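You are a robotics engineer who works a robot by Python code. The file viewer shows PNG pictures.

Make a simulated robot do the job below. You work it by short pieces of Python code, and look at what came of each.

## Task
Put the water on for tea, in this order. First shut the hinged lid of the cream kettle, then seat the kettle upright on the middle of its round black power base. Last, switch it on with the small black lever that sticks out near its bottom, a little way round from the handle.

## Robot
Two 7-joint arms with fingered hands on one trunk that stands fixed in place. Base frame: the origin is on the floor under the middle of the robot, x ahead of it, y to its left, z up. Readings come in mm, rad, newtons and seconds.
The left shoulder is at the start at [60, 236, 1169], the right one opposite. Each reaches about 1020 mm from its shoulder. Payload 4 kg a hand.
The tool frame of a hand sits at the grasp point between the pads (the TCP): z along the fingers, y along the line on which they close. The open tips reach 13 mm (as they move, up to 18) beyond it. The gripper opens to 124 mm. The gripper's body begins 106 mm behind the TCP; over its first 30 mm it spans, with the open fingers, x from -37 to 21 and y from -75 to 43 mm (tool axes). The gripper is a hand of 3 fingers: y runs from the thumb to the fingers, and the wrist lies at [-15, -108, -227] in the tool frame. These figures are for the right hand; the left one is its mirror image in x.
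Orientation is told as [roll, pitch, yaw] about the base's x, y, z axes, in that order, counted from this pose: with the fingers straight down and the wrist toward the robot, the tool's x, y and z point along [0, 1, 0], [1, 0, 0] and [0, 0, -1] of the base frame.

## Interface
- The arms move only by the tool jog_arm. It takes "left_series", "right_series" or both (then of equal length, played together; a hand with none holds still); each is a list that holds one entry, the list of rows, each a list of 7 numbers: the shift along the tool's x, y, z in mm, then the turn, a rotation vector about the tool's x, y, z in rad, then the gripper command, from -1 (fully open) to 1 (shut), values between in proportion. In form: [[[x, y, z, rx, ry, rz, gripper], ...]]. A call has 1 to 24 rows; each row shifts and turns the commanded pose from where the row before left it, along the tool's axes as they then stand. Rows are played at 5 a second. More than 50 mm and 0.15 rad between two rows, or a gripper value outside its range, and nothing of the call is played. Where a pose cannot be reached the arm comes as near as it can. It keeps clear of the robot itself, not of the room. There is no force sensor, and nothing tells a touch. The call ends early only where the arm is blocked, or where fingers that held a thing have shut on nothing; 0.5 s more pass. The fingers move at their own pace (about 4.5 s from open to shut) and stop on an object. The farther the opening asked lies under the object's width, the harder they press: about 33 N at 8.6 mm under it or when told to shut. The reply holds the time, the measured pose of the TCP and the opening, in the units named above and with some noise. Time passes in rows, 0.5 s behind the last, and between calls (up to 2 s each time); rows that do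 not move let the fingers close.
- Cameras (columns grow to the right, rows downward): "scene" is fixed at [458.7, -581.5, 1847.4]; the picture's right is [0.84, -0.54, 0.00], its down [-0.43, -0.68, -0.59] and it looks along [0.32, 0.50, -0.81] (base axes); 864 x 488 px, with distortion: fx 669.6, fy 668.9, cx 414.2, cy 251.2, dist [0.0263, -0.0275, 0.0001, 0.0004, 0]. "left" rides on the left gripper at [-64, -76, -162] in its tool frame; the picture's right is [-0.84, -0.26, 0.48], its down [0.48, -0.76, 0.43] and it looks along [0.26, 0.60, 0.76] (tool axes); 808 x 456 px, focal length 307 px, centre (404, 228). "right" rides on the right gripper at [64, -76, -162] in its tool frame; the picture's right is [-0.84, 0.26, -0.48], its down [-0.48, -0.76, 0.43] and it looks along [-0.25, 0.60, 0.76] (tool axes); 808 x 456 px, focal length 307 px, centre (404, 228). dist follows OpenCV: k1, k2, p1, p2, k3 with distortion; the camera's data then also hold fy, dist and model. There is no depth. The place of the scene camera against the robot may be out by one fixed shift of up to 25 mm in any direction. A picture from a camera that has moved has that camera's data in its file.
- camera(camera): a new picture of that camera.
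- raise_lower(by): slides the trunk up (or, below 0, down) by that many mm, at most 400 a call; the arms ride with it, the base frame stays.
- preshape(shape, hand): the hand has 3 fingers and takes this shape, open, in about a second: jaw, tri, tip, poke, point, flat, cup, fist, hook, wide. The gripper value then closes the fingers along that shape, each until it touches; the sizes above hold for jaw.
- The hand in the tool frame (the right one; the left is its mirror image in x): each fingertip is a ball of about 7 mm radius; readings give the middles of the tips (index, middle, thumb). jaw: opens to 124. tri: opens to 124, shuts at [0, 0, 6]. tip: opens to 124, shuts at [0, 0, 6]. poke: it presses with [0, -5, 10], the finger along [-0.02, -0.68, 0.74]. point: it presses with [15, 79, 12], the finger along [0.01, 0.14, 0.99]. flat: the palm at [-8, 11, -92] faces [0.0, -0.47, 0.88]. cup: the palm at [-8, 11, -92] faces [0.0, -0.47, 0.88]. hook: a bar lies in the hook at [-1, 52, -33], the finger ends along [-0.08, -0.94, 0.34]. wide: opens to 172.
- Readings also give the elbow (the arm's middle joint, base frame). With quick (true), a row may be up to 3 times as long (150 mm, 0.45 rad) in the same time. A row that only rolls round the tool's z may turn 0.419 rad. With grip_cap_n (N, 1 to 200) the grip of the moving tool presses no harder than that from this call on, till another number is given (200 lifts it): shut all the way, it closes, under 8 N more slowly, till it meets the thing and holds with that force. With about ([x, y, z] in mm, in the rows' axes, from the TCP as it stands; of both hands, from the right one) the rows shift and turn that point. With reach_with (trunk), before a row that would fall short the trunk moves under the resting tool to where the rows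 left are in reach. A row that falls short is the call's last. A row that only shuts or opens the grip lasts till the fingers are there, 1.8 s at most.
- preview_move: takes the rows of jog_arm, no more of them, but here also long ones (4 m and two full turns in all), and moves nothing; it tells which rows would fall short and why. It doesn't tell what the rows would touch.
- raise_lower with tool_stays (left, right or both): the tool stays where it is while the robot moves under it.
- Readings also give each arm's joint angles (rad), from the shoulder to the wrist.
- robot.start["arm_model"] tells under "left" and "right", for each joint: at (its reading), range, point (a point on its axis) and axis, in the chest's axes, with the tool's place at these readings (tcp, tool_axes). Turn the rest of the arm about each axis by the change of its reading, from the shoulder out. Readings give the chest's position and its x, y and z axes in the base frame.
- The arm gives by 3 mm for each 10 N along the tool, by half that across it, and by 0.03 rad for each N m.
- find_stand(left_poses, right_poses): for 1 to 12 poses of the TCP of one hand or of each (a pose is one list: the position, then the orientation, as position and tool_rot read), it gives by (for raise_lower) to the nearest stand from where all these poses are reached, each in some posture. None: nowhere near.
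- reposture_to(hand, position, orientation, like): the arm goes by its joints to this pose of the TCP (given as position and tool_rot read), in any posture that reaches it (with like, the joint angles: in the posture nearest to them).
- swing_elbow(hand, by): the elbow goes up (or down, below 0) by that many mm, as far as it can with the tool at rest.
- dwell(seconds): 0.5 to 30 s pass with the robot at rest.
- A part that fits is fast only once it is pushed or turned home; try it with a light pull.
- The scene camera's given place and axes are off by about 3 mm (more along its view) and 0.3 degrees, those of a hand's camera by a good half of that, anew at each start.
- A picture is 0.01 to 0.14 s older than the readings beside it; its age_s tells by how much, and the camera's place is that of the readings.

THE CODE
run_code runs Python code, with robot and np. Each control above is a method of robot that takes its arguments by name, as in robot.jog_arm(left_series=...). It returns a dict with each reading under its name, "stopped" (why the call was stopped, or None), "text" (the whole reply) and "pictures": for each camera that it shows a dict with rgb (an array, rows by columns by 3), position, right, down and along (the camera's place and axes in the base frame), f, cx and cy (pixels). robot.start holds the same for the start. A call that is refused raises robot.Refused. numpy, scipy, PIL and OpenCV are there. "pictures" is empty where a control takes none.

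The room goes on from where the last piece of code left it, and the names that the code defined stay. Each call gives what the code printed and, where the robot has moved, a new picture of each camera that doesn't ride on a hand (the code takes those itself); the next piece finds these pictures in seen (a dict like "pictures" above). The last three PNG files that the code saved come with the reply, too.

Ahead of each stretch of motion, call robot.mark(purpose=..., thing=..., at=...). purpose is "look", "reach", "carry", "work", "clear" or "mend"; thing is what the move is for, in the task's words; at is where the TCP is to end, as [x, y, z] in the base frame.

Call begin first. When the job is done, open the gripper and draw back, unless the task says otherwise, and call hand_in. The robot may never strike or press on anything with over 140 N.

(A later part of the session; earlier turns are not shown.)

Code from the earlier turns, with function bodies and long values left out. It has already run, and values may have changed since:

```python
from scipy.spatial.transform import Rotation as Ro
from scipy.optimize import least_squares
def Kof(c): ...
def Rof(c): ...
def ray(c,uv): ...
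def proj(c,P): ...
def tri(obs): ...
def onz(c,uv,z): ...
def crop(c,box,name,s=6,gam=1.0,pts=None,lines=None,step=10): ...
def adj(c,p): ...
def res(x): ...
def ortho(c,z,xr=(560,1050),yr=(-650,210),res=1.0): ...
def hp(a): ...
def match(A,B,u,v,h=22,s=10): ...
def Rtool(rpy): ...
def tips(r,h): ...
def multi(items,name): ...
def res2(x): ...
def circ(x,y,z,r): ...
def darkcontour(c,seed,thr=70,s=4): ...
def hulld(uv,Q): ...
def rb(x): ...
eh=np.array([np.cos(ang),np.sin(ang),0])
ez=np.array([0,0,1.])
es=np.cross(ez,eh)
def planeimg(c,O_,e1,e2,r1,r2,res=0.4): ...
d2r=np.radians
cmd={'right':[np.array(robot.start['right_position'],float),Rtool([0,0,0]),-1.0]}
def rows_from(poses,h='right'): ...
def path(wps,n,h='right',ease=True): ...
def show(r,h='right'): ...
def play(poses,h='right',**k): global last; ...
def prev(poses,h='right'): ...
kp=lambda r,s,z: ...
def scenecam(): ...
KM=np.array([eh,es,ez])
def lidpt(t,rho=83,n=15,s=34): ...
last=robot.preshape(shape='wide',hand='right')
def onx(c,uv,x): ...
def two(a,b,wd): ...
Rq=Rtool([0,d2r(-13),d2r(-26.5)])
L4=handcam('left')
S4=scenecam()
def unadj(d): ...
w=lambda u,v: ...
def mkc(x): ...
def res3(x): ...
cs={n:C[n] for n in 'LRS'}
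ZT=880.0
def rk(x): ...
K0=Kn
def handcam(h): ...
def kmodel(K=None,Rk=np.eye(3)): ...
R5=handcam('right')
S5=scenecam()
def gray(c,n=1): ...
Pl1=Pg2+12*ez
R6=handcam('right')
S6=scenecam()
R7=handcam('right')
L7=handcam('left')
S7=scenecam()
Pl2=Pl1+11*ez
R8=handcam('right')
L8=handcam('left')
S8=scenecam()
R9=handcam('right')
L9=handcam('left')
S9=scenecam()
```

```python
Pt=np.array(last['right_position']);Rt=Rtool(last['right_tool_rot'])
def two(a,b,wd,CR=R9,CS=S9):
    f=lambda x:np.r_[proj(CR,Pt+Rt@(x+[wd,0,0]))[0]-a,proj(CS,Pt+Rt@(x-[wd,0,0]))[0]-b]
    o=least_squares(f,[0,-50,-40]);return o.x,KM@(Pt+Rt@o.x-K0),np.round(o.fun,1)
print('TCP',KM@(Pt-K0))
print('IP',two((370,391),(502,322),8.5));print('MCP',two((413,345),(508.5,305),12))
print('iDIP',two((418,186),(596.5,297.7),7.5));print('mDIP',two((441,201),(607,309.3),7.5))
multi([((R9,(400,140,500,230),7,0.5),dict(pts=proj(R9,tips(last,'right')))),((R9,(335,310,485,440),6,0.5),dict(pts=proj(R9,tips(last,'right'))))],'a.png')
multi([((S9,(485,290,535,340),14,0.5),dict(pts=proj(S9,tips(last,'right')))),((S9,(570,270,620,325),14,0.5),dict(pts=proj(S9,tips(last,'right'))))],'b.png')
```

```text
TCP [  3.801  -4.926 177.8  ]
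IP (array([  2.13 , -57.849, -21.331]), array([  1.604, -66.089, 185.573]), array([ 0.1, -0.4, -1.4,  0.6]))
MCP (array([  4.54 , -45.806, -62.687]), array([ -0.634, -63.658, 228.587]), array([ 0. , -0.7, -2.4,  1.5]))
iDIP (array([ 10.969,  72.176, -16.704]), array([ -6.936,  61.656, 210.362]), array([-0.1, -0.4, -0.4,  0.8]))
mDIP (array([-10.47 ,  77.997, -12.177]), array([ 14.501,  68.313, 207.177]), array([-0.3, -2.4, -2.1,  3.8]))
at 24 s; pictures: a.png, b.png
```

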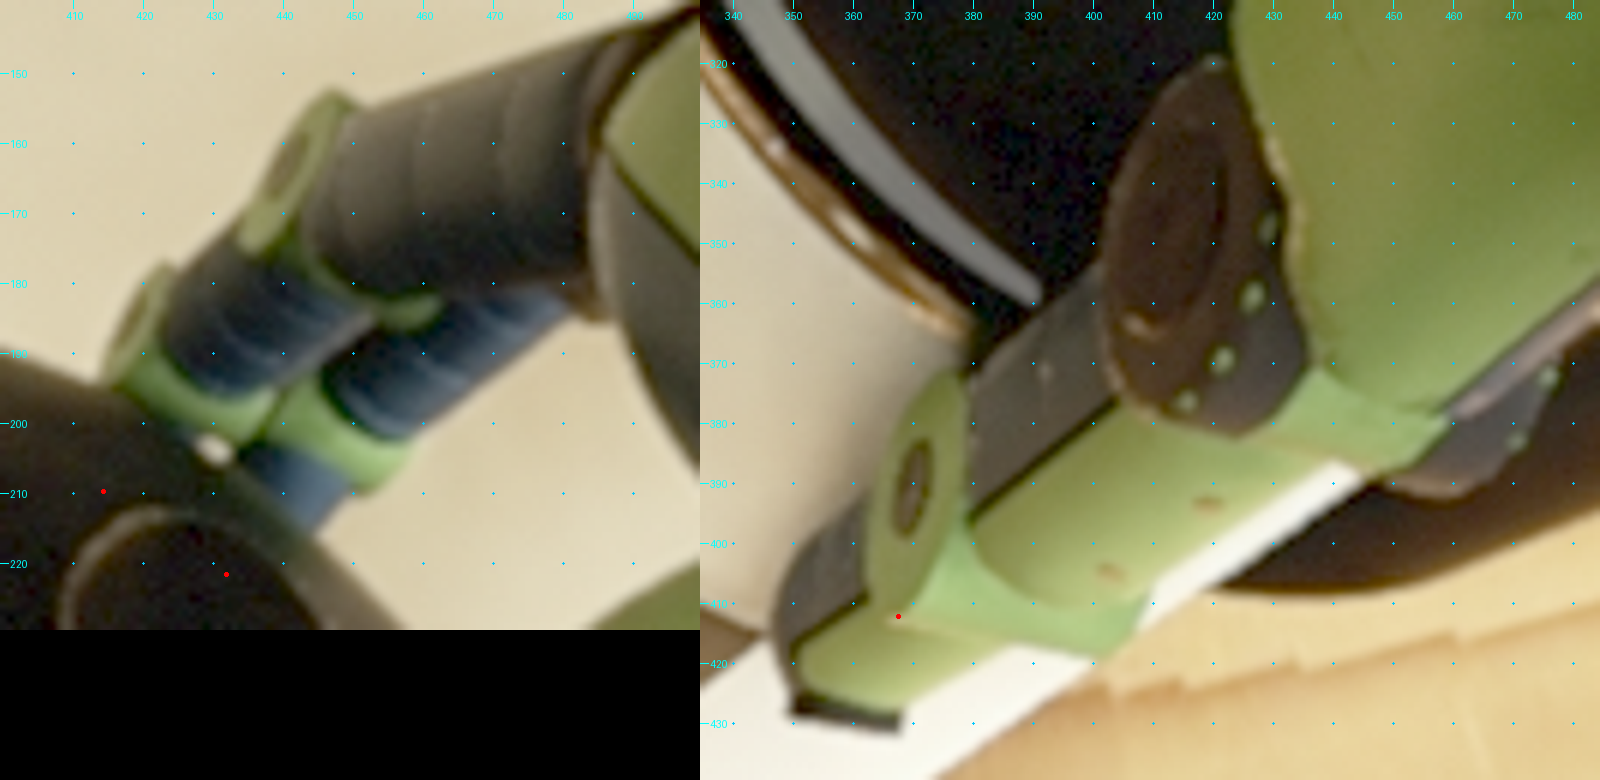

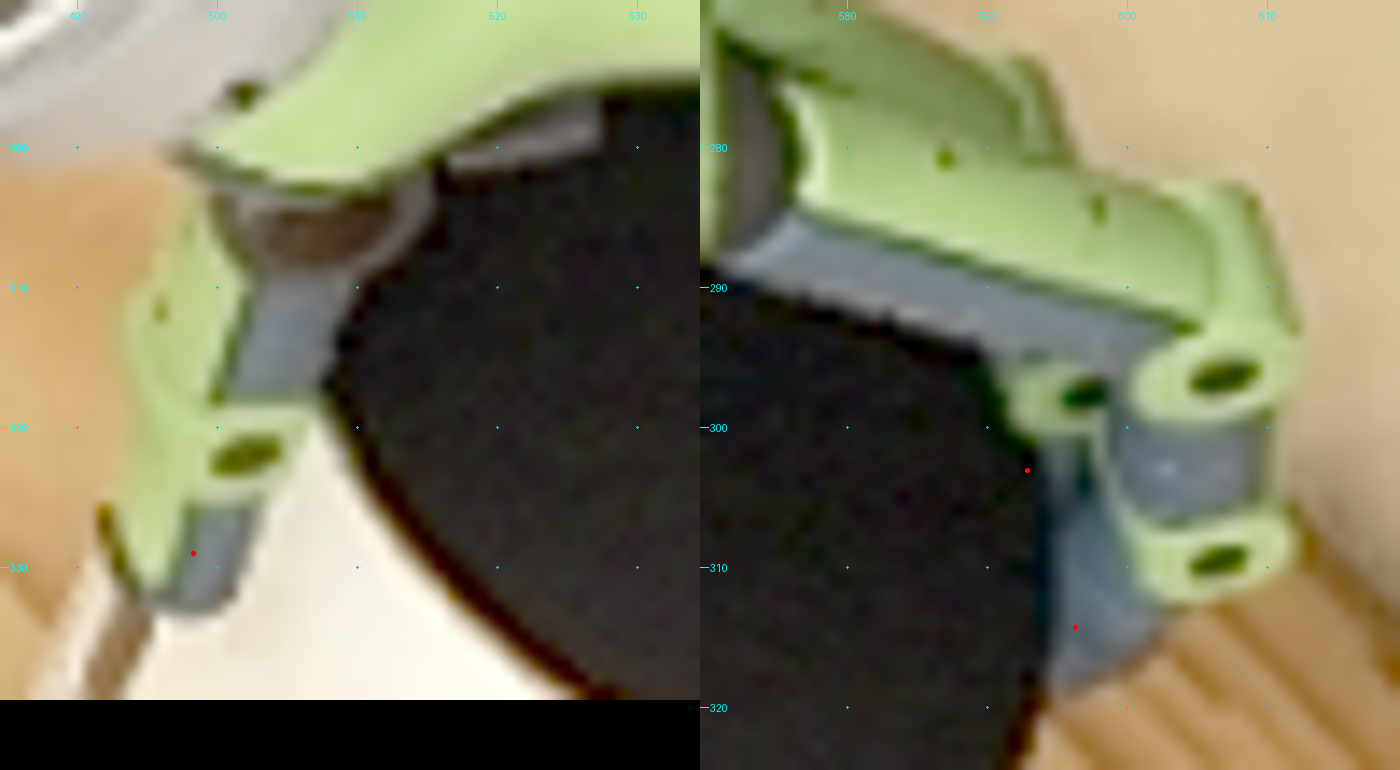

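```python
Pm=Pl2-7*ez
robot.mark(purpose='mend',thing='cream kettle',at=[float(v) for v in Pm])
r=play([(Pl2-3.5*ez,Rq,1),(Pm,Rq,1),(Pm,Rq,-0.72)])
print((tips(last,'right')-K0)@KM.T)
Ra=handcam('right');La=handcam('left');Sa=scenecam()
for nm,A,B,pp in (('S',S4,Sa,[(560,352),(557,435),(476,408),(545,410)]),('L',L4,La,[(662,166),(612,158),(700,105),(575,85)])):
    for u,v in pp:
        m=match(gray(A),gray(B),u,v,h=8,s=14); print(nm,(u,v),m and np.round(np.array(m)-[u,v,0],2))
multi([((c,(240,130,500,456),3,0.5),dict(step=20)) for c in (R7,Ra)],'a.png')
multi([((c,(480,255,625,365),6,0.5),dict(step=20)) for c in (S7,Sa)],'b.png')
```

```text
t 25.3 stopped None pos [843.5, -286.0, 1055.1] rot [  0.057 -13.178 -26.585] w 152.1 
 tips [[8.5, 83.1, -3.7], [-9.1, 82.5, -3.1], [1.2, -82.0, -5.3]] elbow [375.1, -386.5, 1362.2] q [0.309, 0.86, 0.602, 1.398, -1.834, 0.909, 1.52] chest [3.5, -0.1, 1168.2]
 err [ 1.111  0.22  -0.2  ] [-0.03  -0.184 -0.072]
[[ -6.054  73.634 197.656]
 [ 11.545  73.164 196.918]
 [  1.008 -87.492 161.567]]
S (560, 352) [-0.61 -1.03  0.95]
S (557, 435) [-1.3  -0.73  0.98]
S (476, 408) [-0.63 -1.95  0.97]
S (545, 410) [-0.82 -0.85  0.99]
L (662, 166) [-2.    0.42  0.97]
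L (612, 158) [-1.8  -0.1   0.98]
L (700, 105) [-0.86  1.1   1.  ]
L (575, 85) [-0.46 -0.55  0.94]
at 25 s; pictures: scene, a.png, b.png
```

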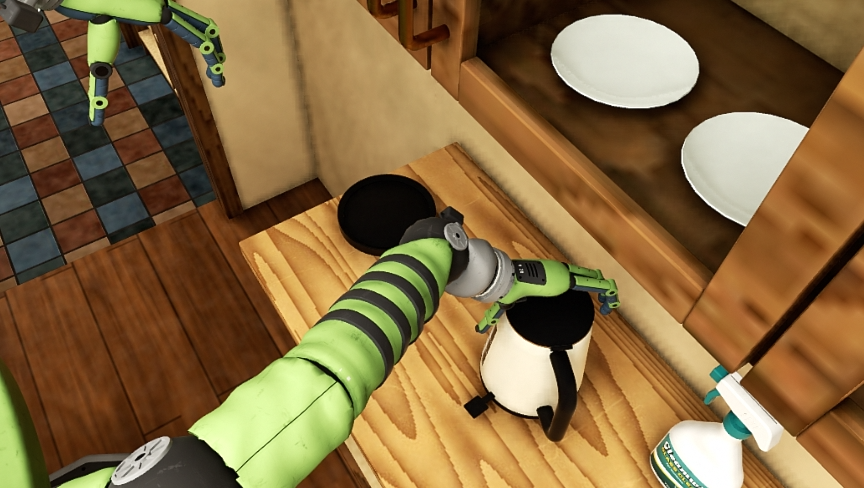

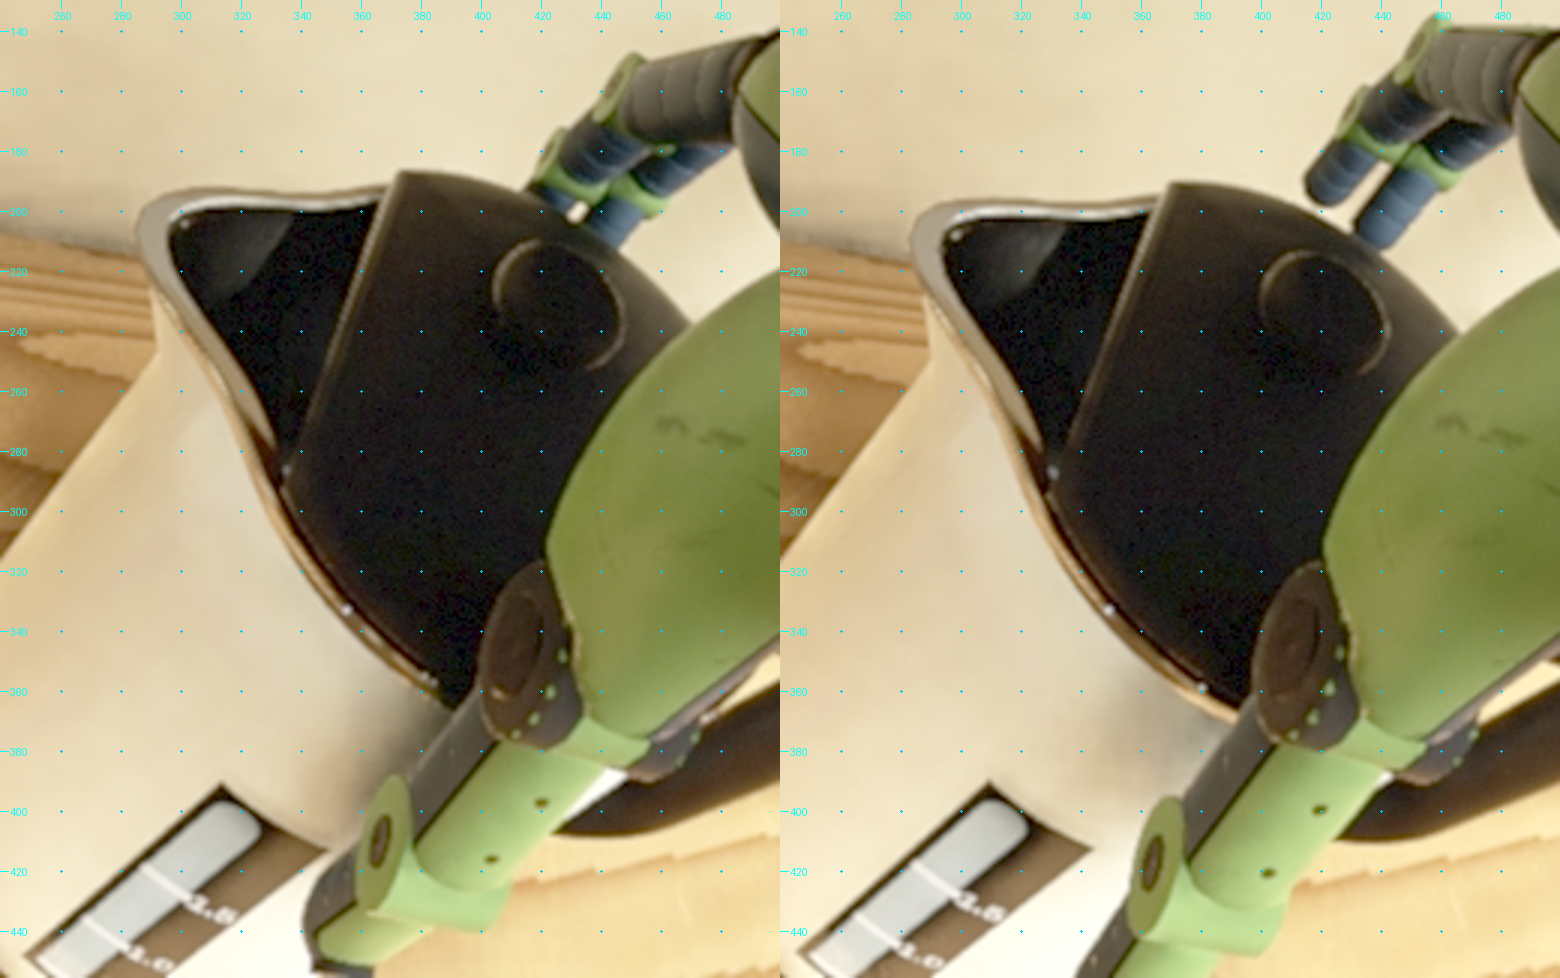

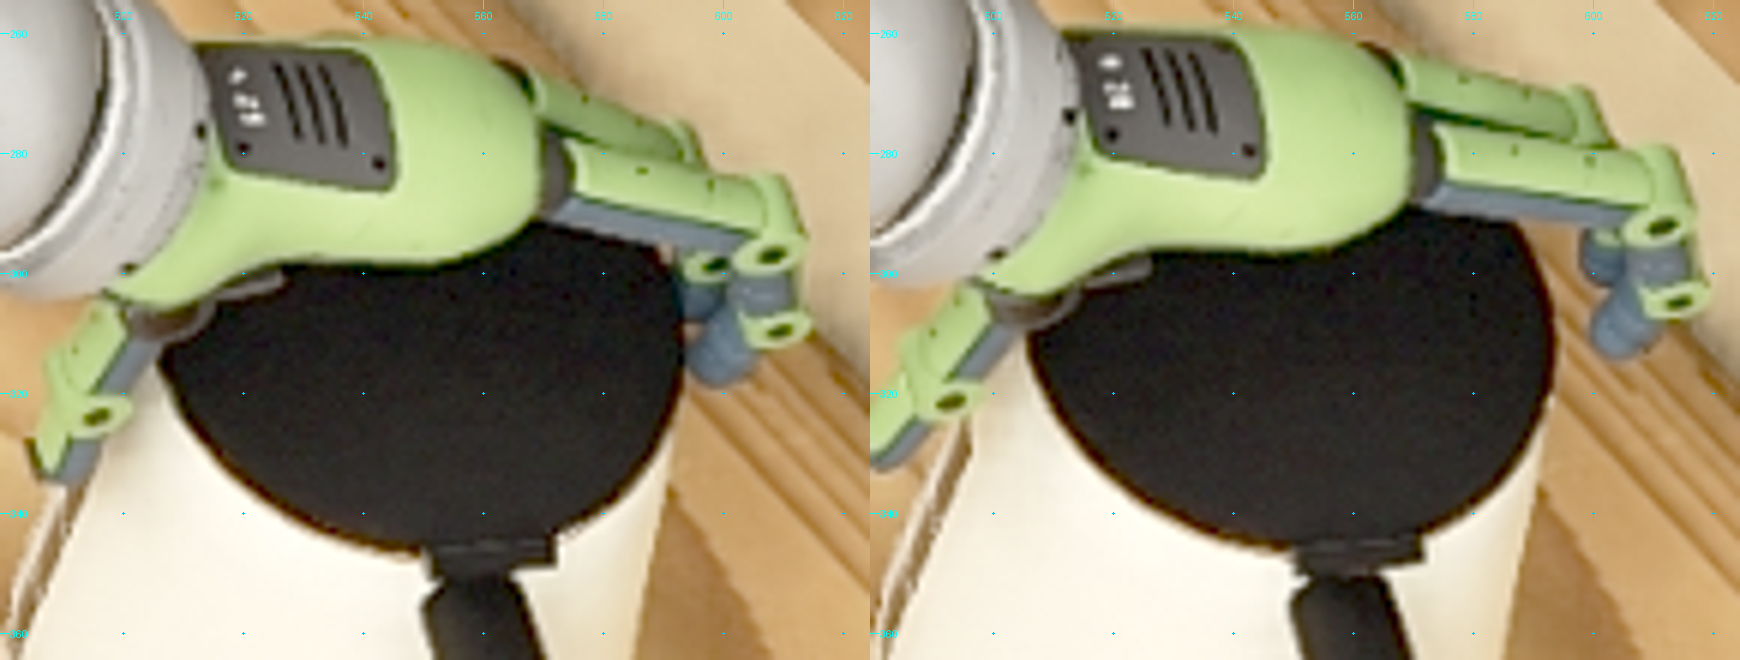

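```python
F={'S':[((560,352),188),((557,435),55),((476,408),24),((545,410),48)],'L':[((662,166),24),((612,158),36),((700,105),55),((575,85),190)]}
obs=[]
for nm,A,B in (('S',S4,Sa),('L',L4,La)):
    for (u,v),z in F[nm]:
        m=match(gray(A),gray(B),u,v,h=8,s=14); obs.append((cs[nm],onz(cs[nm],(u,v),ZT+z)-K0,m[:2]))
o=least_squares(lambda x:np.concatenate([proj(c,K0+[x[0],x[1],0]+Ro.from_rotvec([0,0,x[2]]).apply(p))[0]-uv for c,p,uv in obs]),[0,0,0.])
print(o.x,np.abs(o.fun).max()); K1=K0+[o.x[0],o.x[1],0]; yaw1=o.x[2]
print('TCP rel',KM@(np.array(last['right_position'])-K1))
off=np.array([0.9,0.3,-0.5])
Rq=Rtool([0,d2r(-10),d2r(-26.5)])
Pg3=K1+2.5*eh-4.5*es+167.5*ez-off
robot.mark(purpose='mend',thing='cream kettle',at=[float(v) for v in Pg3])
r=play(path([(Pg3,Rq,-0.72)],3)+[(Pg3,Rq,1)]*3)
print('TCP rel',KM@(np.array(last['right_position'])-K1))
print((tips(last,'right')-K1)@KM.T)
Rb=handcam('right');Lb=handcam('left');Sb=scenecam()
for nm,A,B in (('S',Sa,Sb),('L',La,Lb)):
    for (u,v),z in F[nm]:
        m=match(gray(A),gray(B),u,v,h=8,s=14); print(nm,(u,v),m and np.round(np.array(m)-[u,v,0],2))
multi([((c,(240,130,500,456),3,0.5),dict(step=20)) for c in (Ra,Rb)],'a.png')
multi([((c,(480,255,625,365),6,0.5),dict(step=20)) for c in (Sa,Sb)],'b.png')
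```

```text
[ 1.139  0.816 -0.019] 0.6696308592381683
TCP rel [  3.562  -7.1   175.1  ]
t 28.1 stopped None pos [845.9, -285.7, 1048.3] rot [ -0.057 -10.084 -26.528] w 116.2 
 tips [[7.8, 69.2, 4.1], [-8.3, 68.9, 5.4], [1.3, -66.8, 3.6]] elbow [380.9, -385.6, 1351.2] q [0.305, 0.89, 0.613, 1.337, -1.754, 0.92, 1.429] chest [2.0, 0.2, 1168.7]
 err [0.499 0.81  0.3  ] [-0.088 -0.05  -0.038]
TCP rel [  2.223  -5.086 168.3  ]
[[ -5.54   63.768 176.372]
 [ 10.562  63.689 175.055]
 [  0.895 -70.223 153.058]]
S (560, 352) [ 0.09 -0.01  1.  ]
S (557, 435) [0.03 0.03 1.  ]
S (476, 408) [-0.02  0.06  1.  ]
S (545, 410) [ 0.08 -0.04  1.  ]
L (662, 166) [-0.13 -0.1   1.  ]
L (612, 158) [-0.05 -0.11  0.99]
L (700, 105) [-0.22 -0.18  1.  ]
L (575, 85) [ 0.04 -0.06  1.  ]
at 28 s; pictures: scene, a.png, b.png
```

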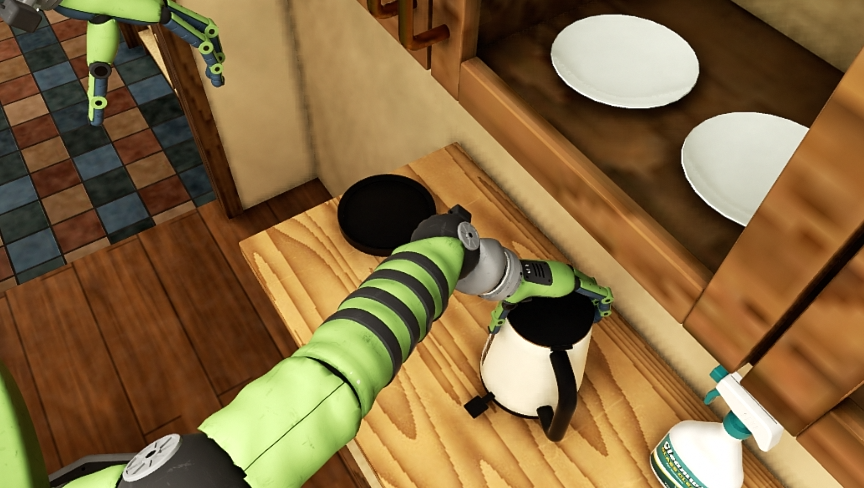

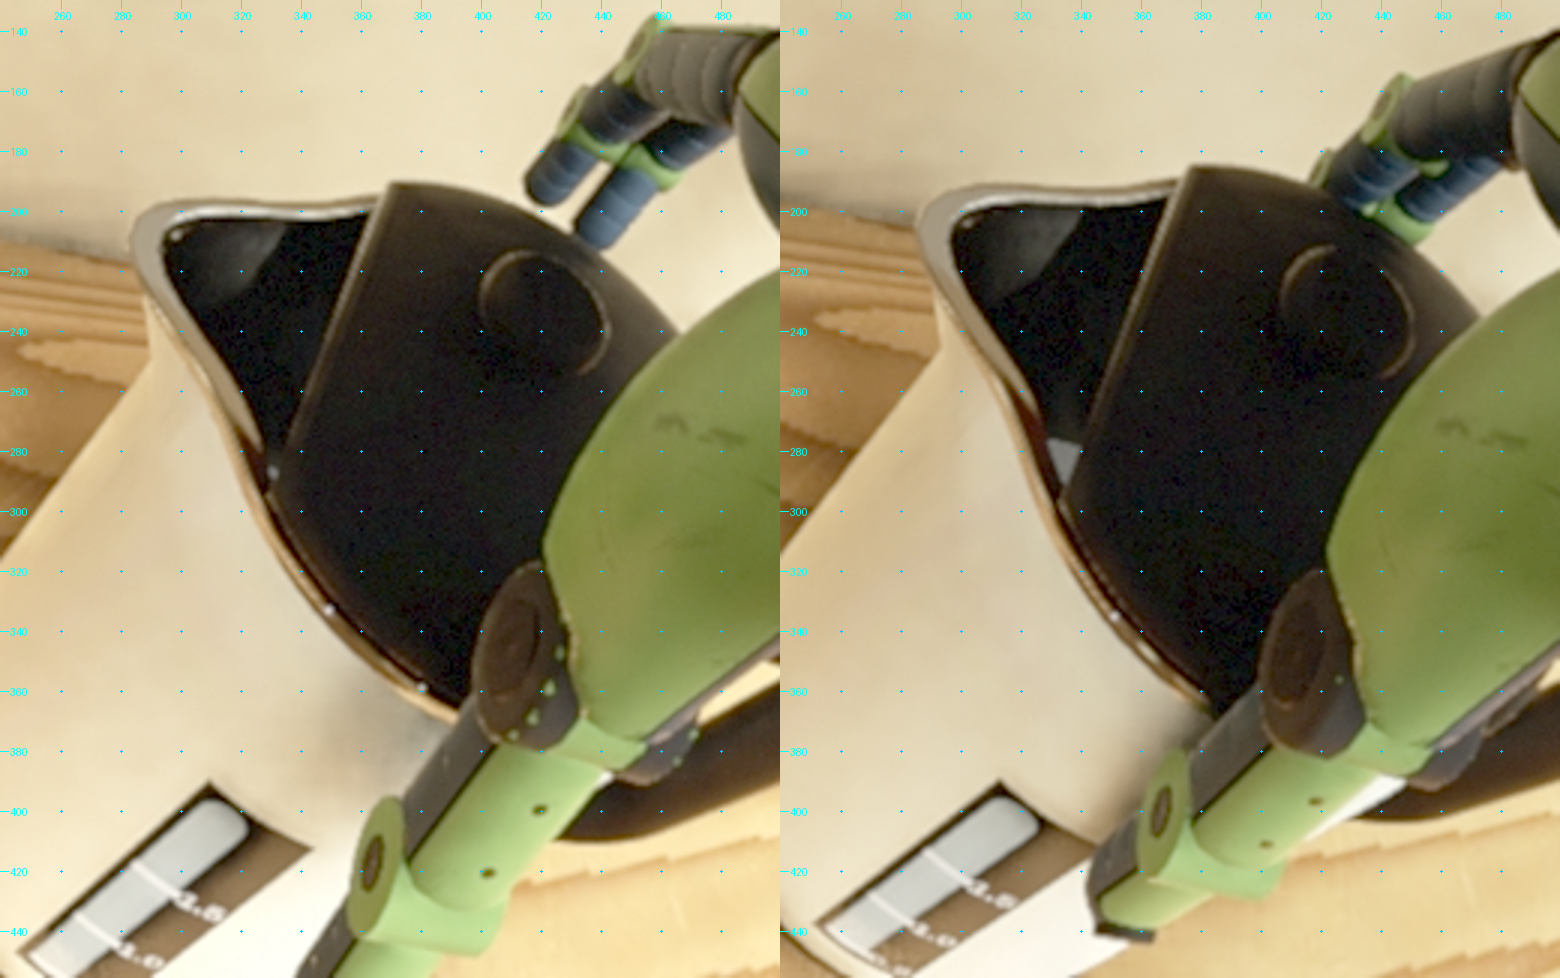

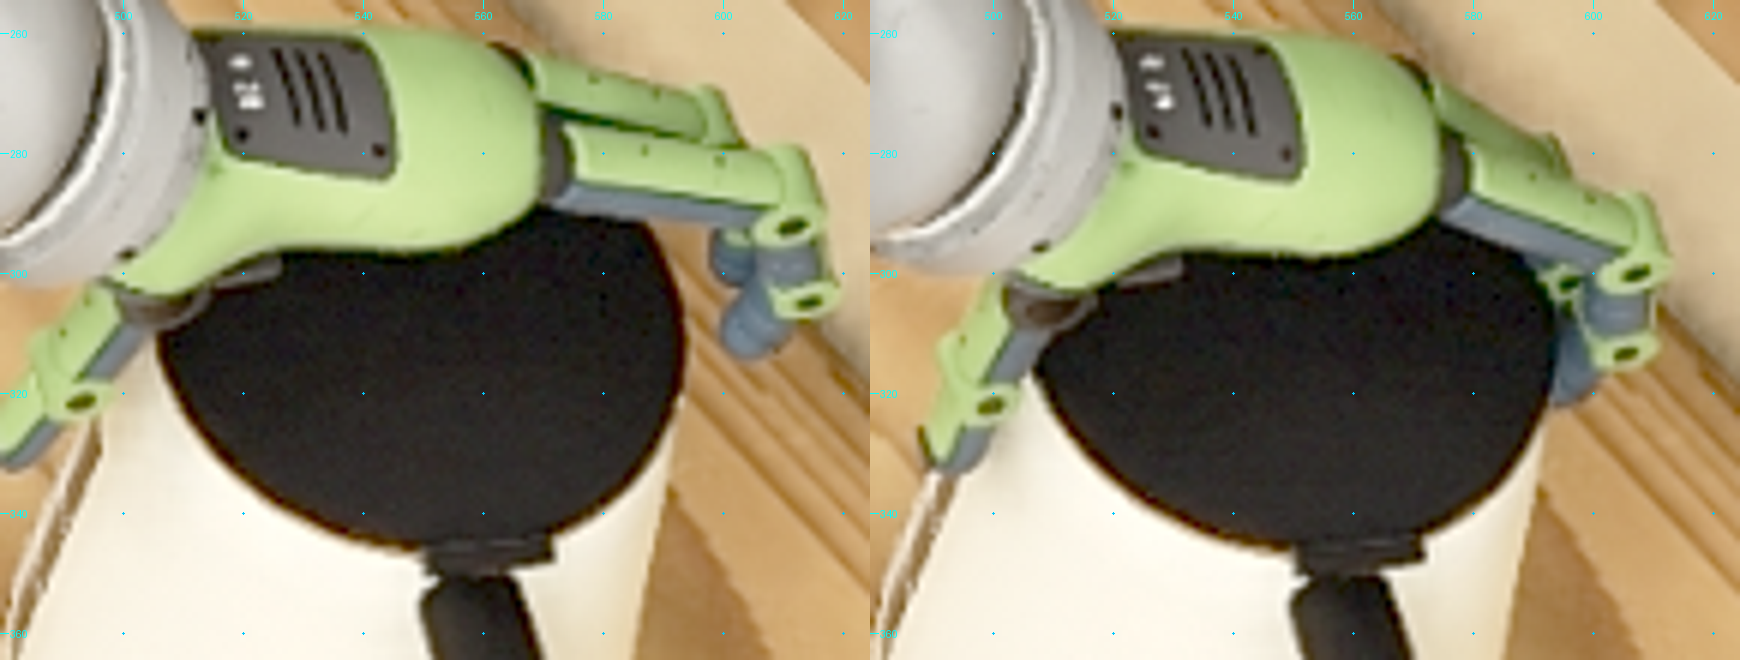

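```python
Rb=handcam('right');Lb=handcam('left');Sb=scenecam(); grasp=last
Pl3=Pg3+15*ez
robot.mark(purpose='carry',thing='cream kettle',at=[float(v) for v in Pl3])
r=play([(Pg3+z*ez,Rq,1) for z in (2,5.5,10,15)])
print('TCP rel',KM@(np.array(last['right_position'])-K1))
print((tips(last,'right')-K1)@KM.T)
Rc=handcam('right');Lc=handcam('left');Sc=scenecam()
FR=[(377,186),(313,391),(290,202),(286,415),(253,437),(335,293)]
for nm,A,B,pp in (('S',Sb,Sc,[f[0] for f in F['S']]),('L',Lb,Lc,[f[0] for f in F['L']]),('R',Rb,Rc,FR)):
    for (u,v) in pp:
        m=match(gray(A),gray(B),u,v,h=8,s=10); print(nm,(u,v),m and np.round(np.array(m)-[u,v,0],2))
multi([((c,(200,130,500,456),3,0.5),dict(step=20)) for c in (Rb,Rc)],'a.png')
multi([((c,(455,255,625,450),5,0.5),dict(step=20)) for c in (Sb,Sc)],'b.png')
multi([((c,(550,20,740,190),4,0.7),dict(step=20)) for c in (Lb,Lc)],'c.png')
```

```text
t 29.5 stopped None pos [847.8, -286.7, 1060.4] rot [  0.     -9.798 -26.643] w 116.3 
 tips [[7.4, 67.7, 4.1], [-8.2, 67.0, 6.6], [-1.3, -68.3, 1.3]] elbow [378.0, -385.9, 1358.6] q [0.305, 0.874, 0.62, 1.323, -1.723, 0.922, 1.396] chest [4.3, 0.0, 1168.3]
 err [ 2.399 -0.19  -2.6  ] [ 0.091  0.181 -0.143]
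TCP rel [  2.27  -2.94 180.4 ]
[[ -4.962  64.489 187.88 ]
 [ 10.637  64.185 185.298]
 [  3.403 -70.026 167.496]]
S (560, 352) [ 2.77 -0.73  0.96]
S (557, 435) [ 1.64 -0.3   0.97]
S (476, 408) [0.89 0.02 0.99]
S (545, 410) [ 1.3  -0.27  0.98]
L (662, 166) [ 0.94 -1.    0.99]
L (612, 158) [ 0.58 -0.9   0.95]
L (700, 105) [-0.18 -1.15  0.99]
L (575, 85) [ 0.51 -1.13  0.97]
R (377, 186) [ 4.91 -3.73  0.91]
R (313, 391) [-6.02  5.64  0.99]
R (290, 202) None
R (286, 415) [-4.1   4.93  1.  ]
R (253, 437) [-2.46  4.55  0.95]
R (335, 293) None
at 30 s; pictures: scene, a.png, b.png, c.png
```

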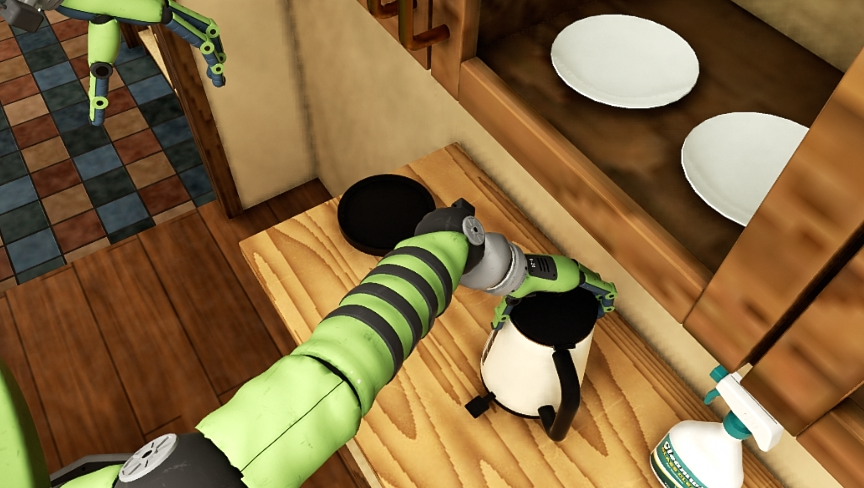

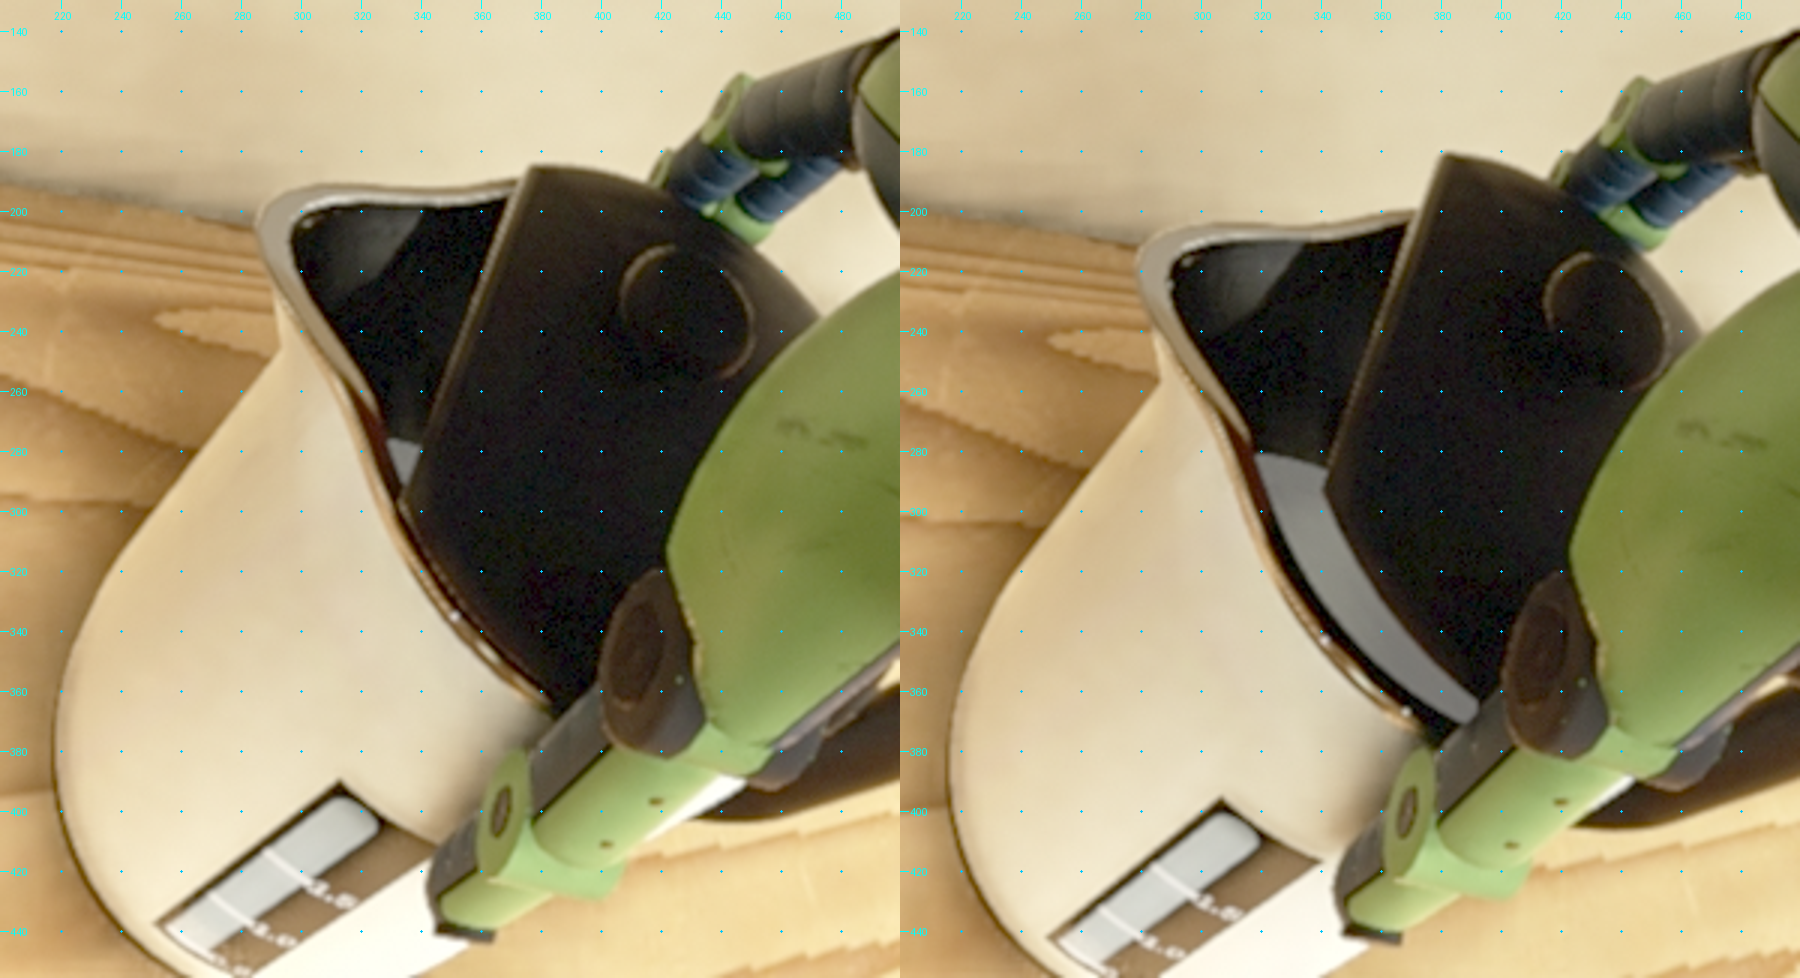

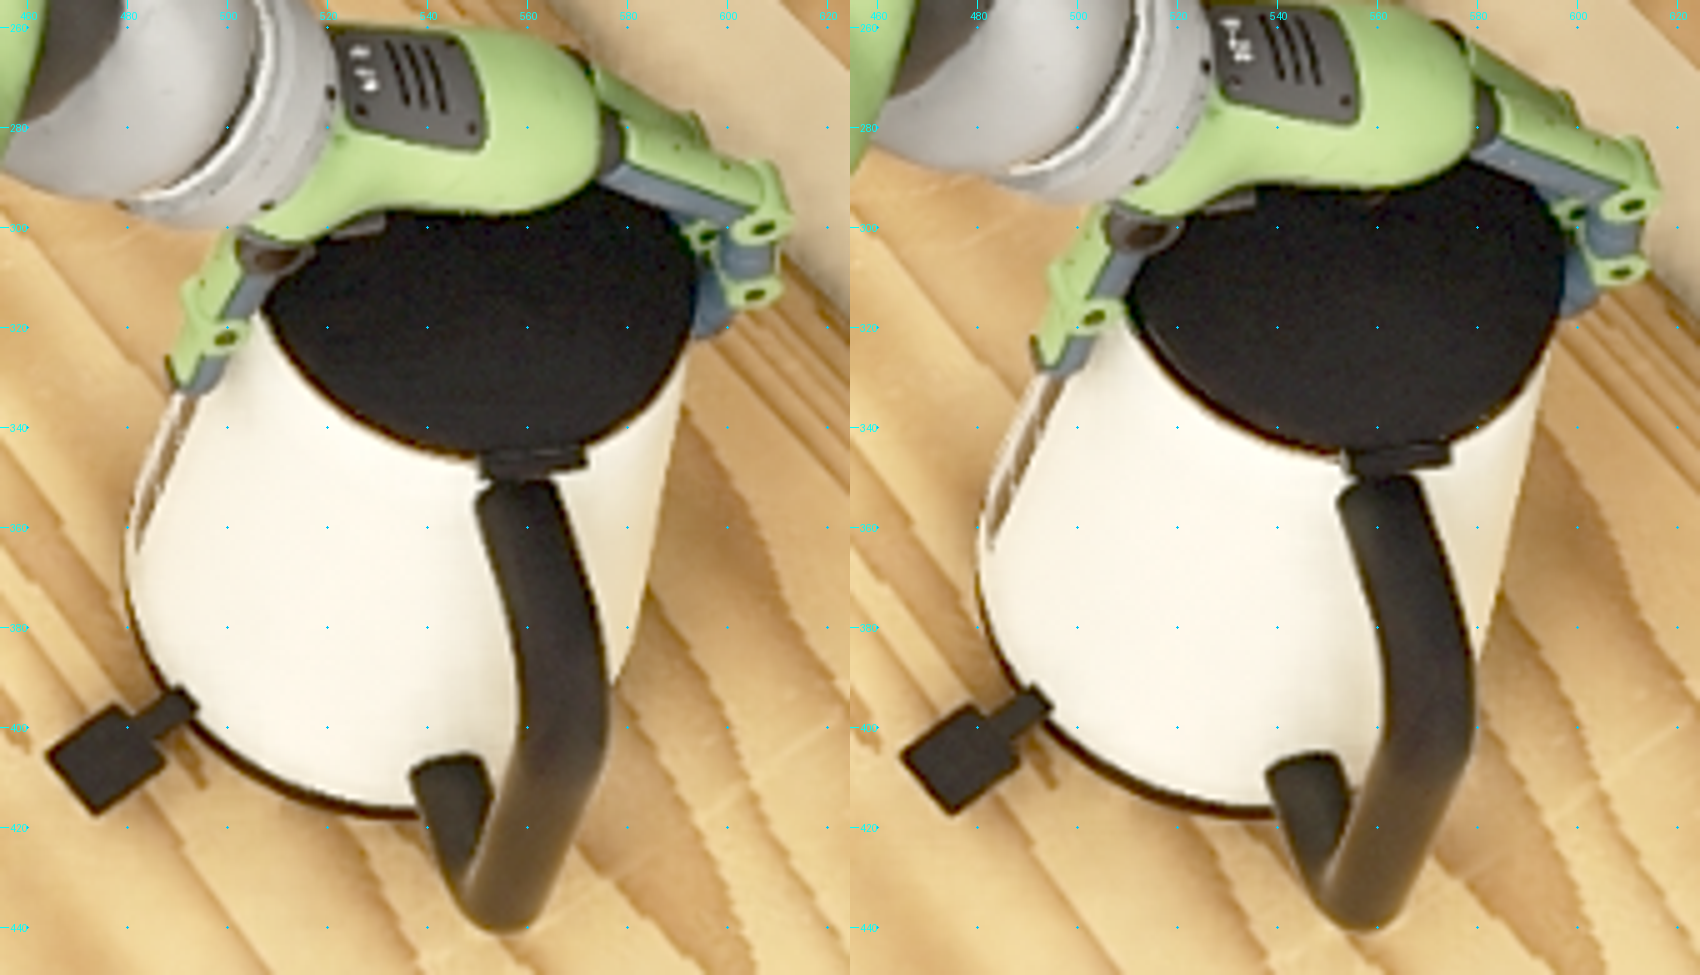

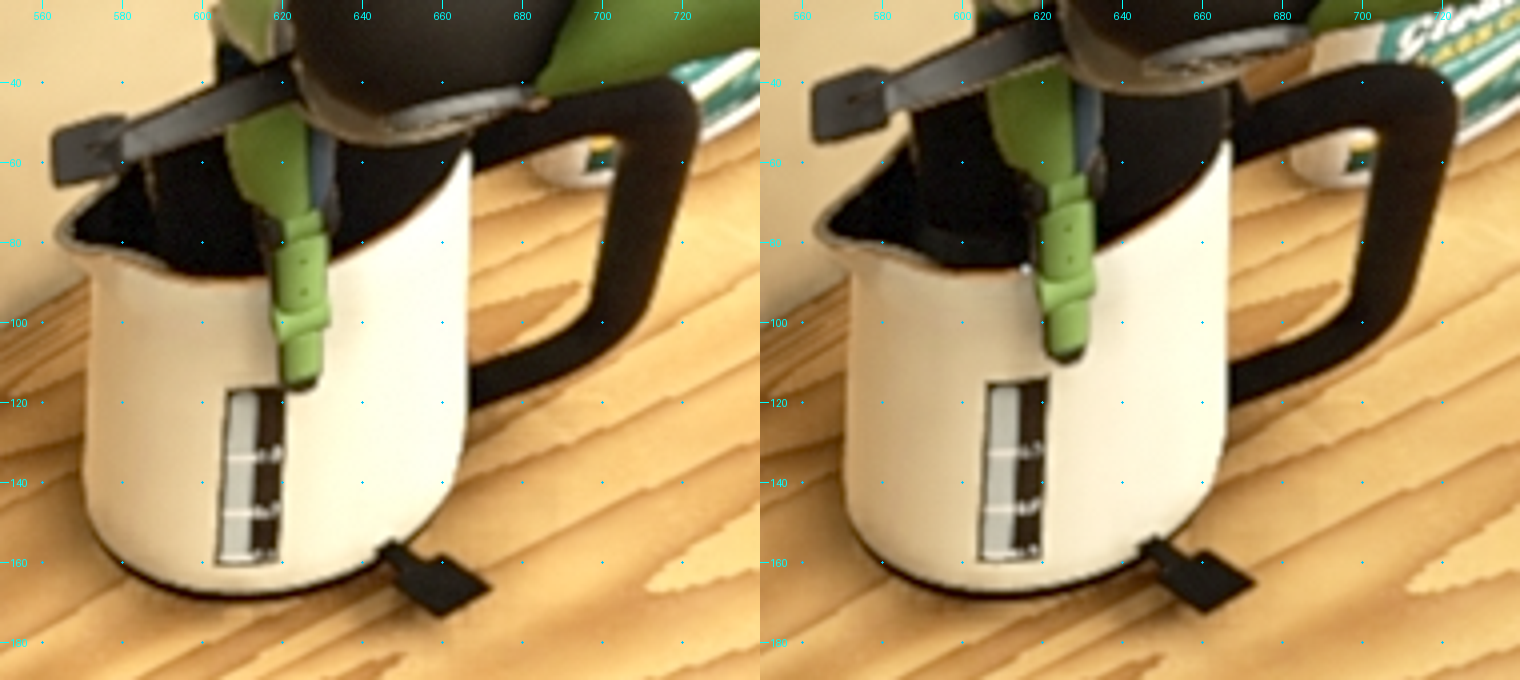

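```python
Pm=Pg3-2*ez
robot.mark(purpose='mend',thing='hinged lid of the kettle',at=[float(v) for v in Pm])
r=play([(Pg3+z*ez,Rq,1) for z in (11,5,0.5,-2)]+[(Pm,Rq,-0.85)])
print('TCP rel',KM@(np.array(last['right_position'])-K1))
print((tips(last,'right')-K1)@KM.T)
Rd=handcam('right');Ld=handcam('left');Sd=scenecam()
for nm,A,B,pp in (('S',Sb,Sd,[f[0] for f in F['S']]),('L',Lb,Ld,[f[0] for f in F['L']]),('R',Rb,Rd,FR)):
    for (u,v) in pp:
        m=match(gray(A),gray(B),u,v,h=8,s=10); print(nm,(u,v),m and np.round(np.array(m)-[u,v,0],2))
multi([((c,(200,130,500,456),3,0.5),dict(step=20)) for c in (Rb,Rd)],'a.png')
multi([((c,(455,255,625,450),5,0.5),dict(step=20)) for c in (Sb,Sd)],'b.png')
```

```text
t 32.9 stopped None pos [846.8, -285.3, 1045.6] rot [ -0.172  -9.798 -26.528] w 159.6 
 tips [[8.3, 87.2, -5.9], [-9.1, 87.2, -6.0], [0.2, -86.5, -9.0]] elbow [380.9, -383.0, 1354.4] q [0.302, 0.892, 0.602, 1.332, -1.742, 0.911, 1.422] chest [1.1, -0.5, 1168.1]
 err [ 1.399  1.21  -0.4  ] [-0.061  0.257 -0.057]
TCP rel [  1.463  -4.459 165.6  ]
[[ -6.813  80.473 186.228]
 [ 10.587  80.439 186.378]
 [  1.194 -91.229 159.749]]
S (560, 352) [ 1.07 -0.27  0.97]
S (557, 435) [ 0.8  -0.33  0.98]
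S (476, 408) [ 0.72 -0.1   0.98]
S (545, 410) [ 0.91 -0.31  0.98]
L (662, 166) [-0.3  -0.33  0.98]
L (612, 158) [-0.25 -0.31  0.97]
L (700, 105) [-1.   -0.01  1.  ]
L (575, 85) [ 0.04 -0.17  0.99]
R (377, 186) [ 2.38 -3.28  0.99]
R (313, 391) [ 1.95 -2.1   1.  ]
R (290, 202) [ 1.96 -3.95  0.93]
R (286, 415) [ 1.59 -2.31  0.99]
R (253, 437) [ 1.7  -2.33  0.97]
R (335, 293) [ 2.24 -3.18  0.98]
at 33 s; pictures: scene, a.png, b.png
```

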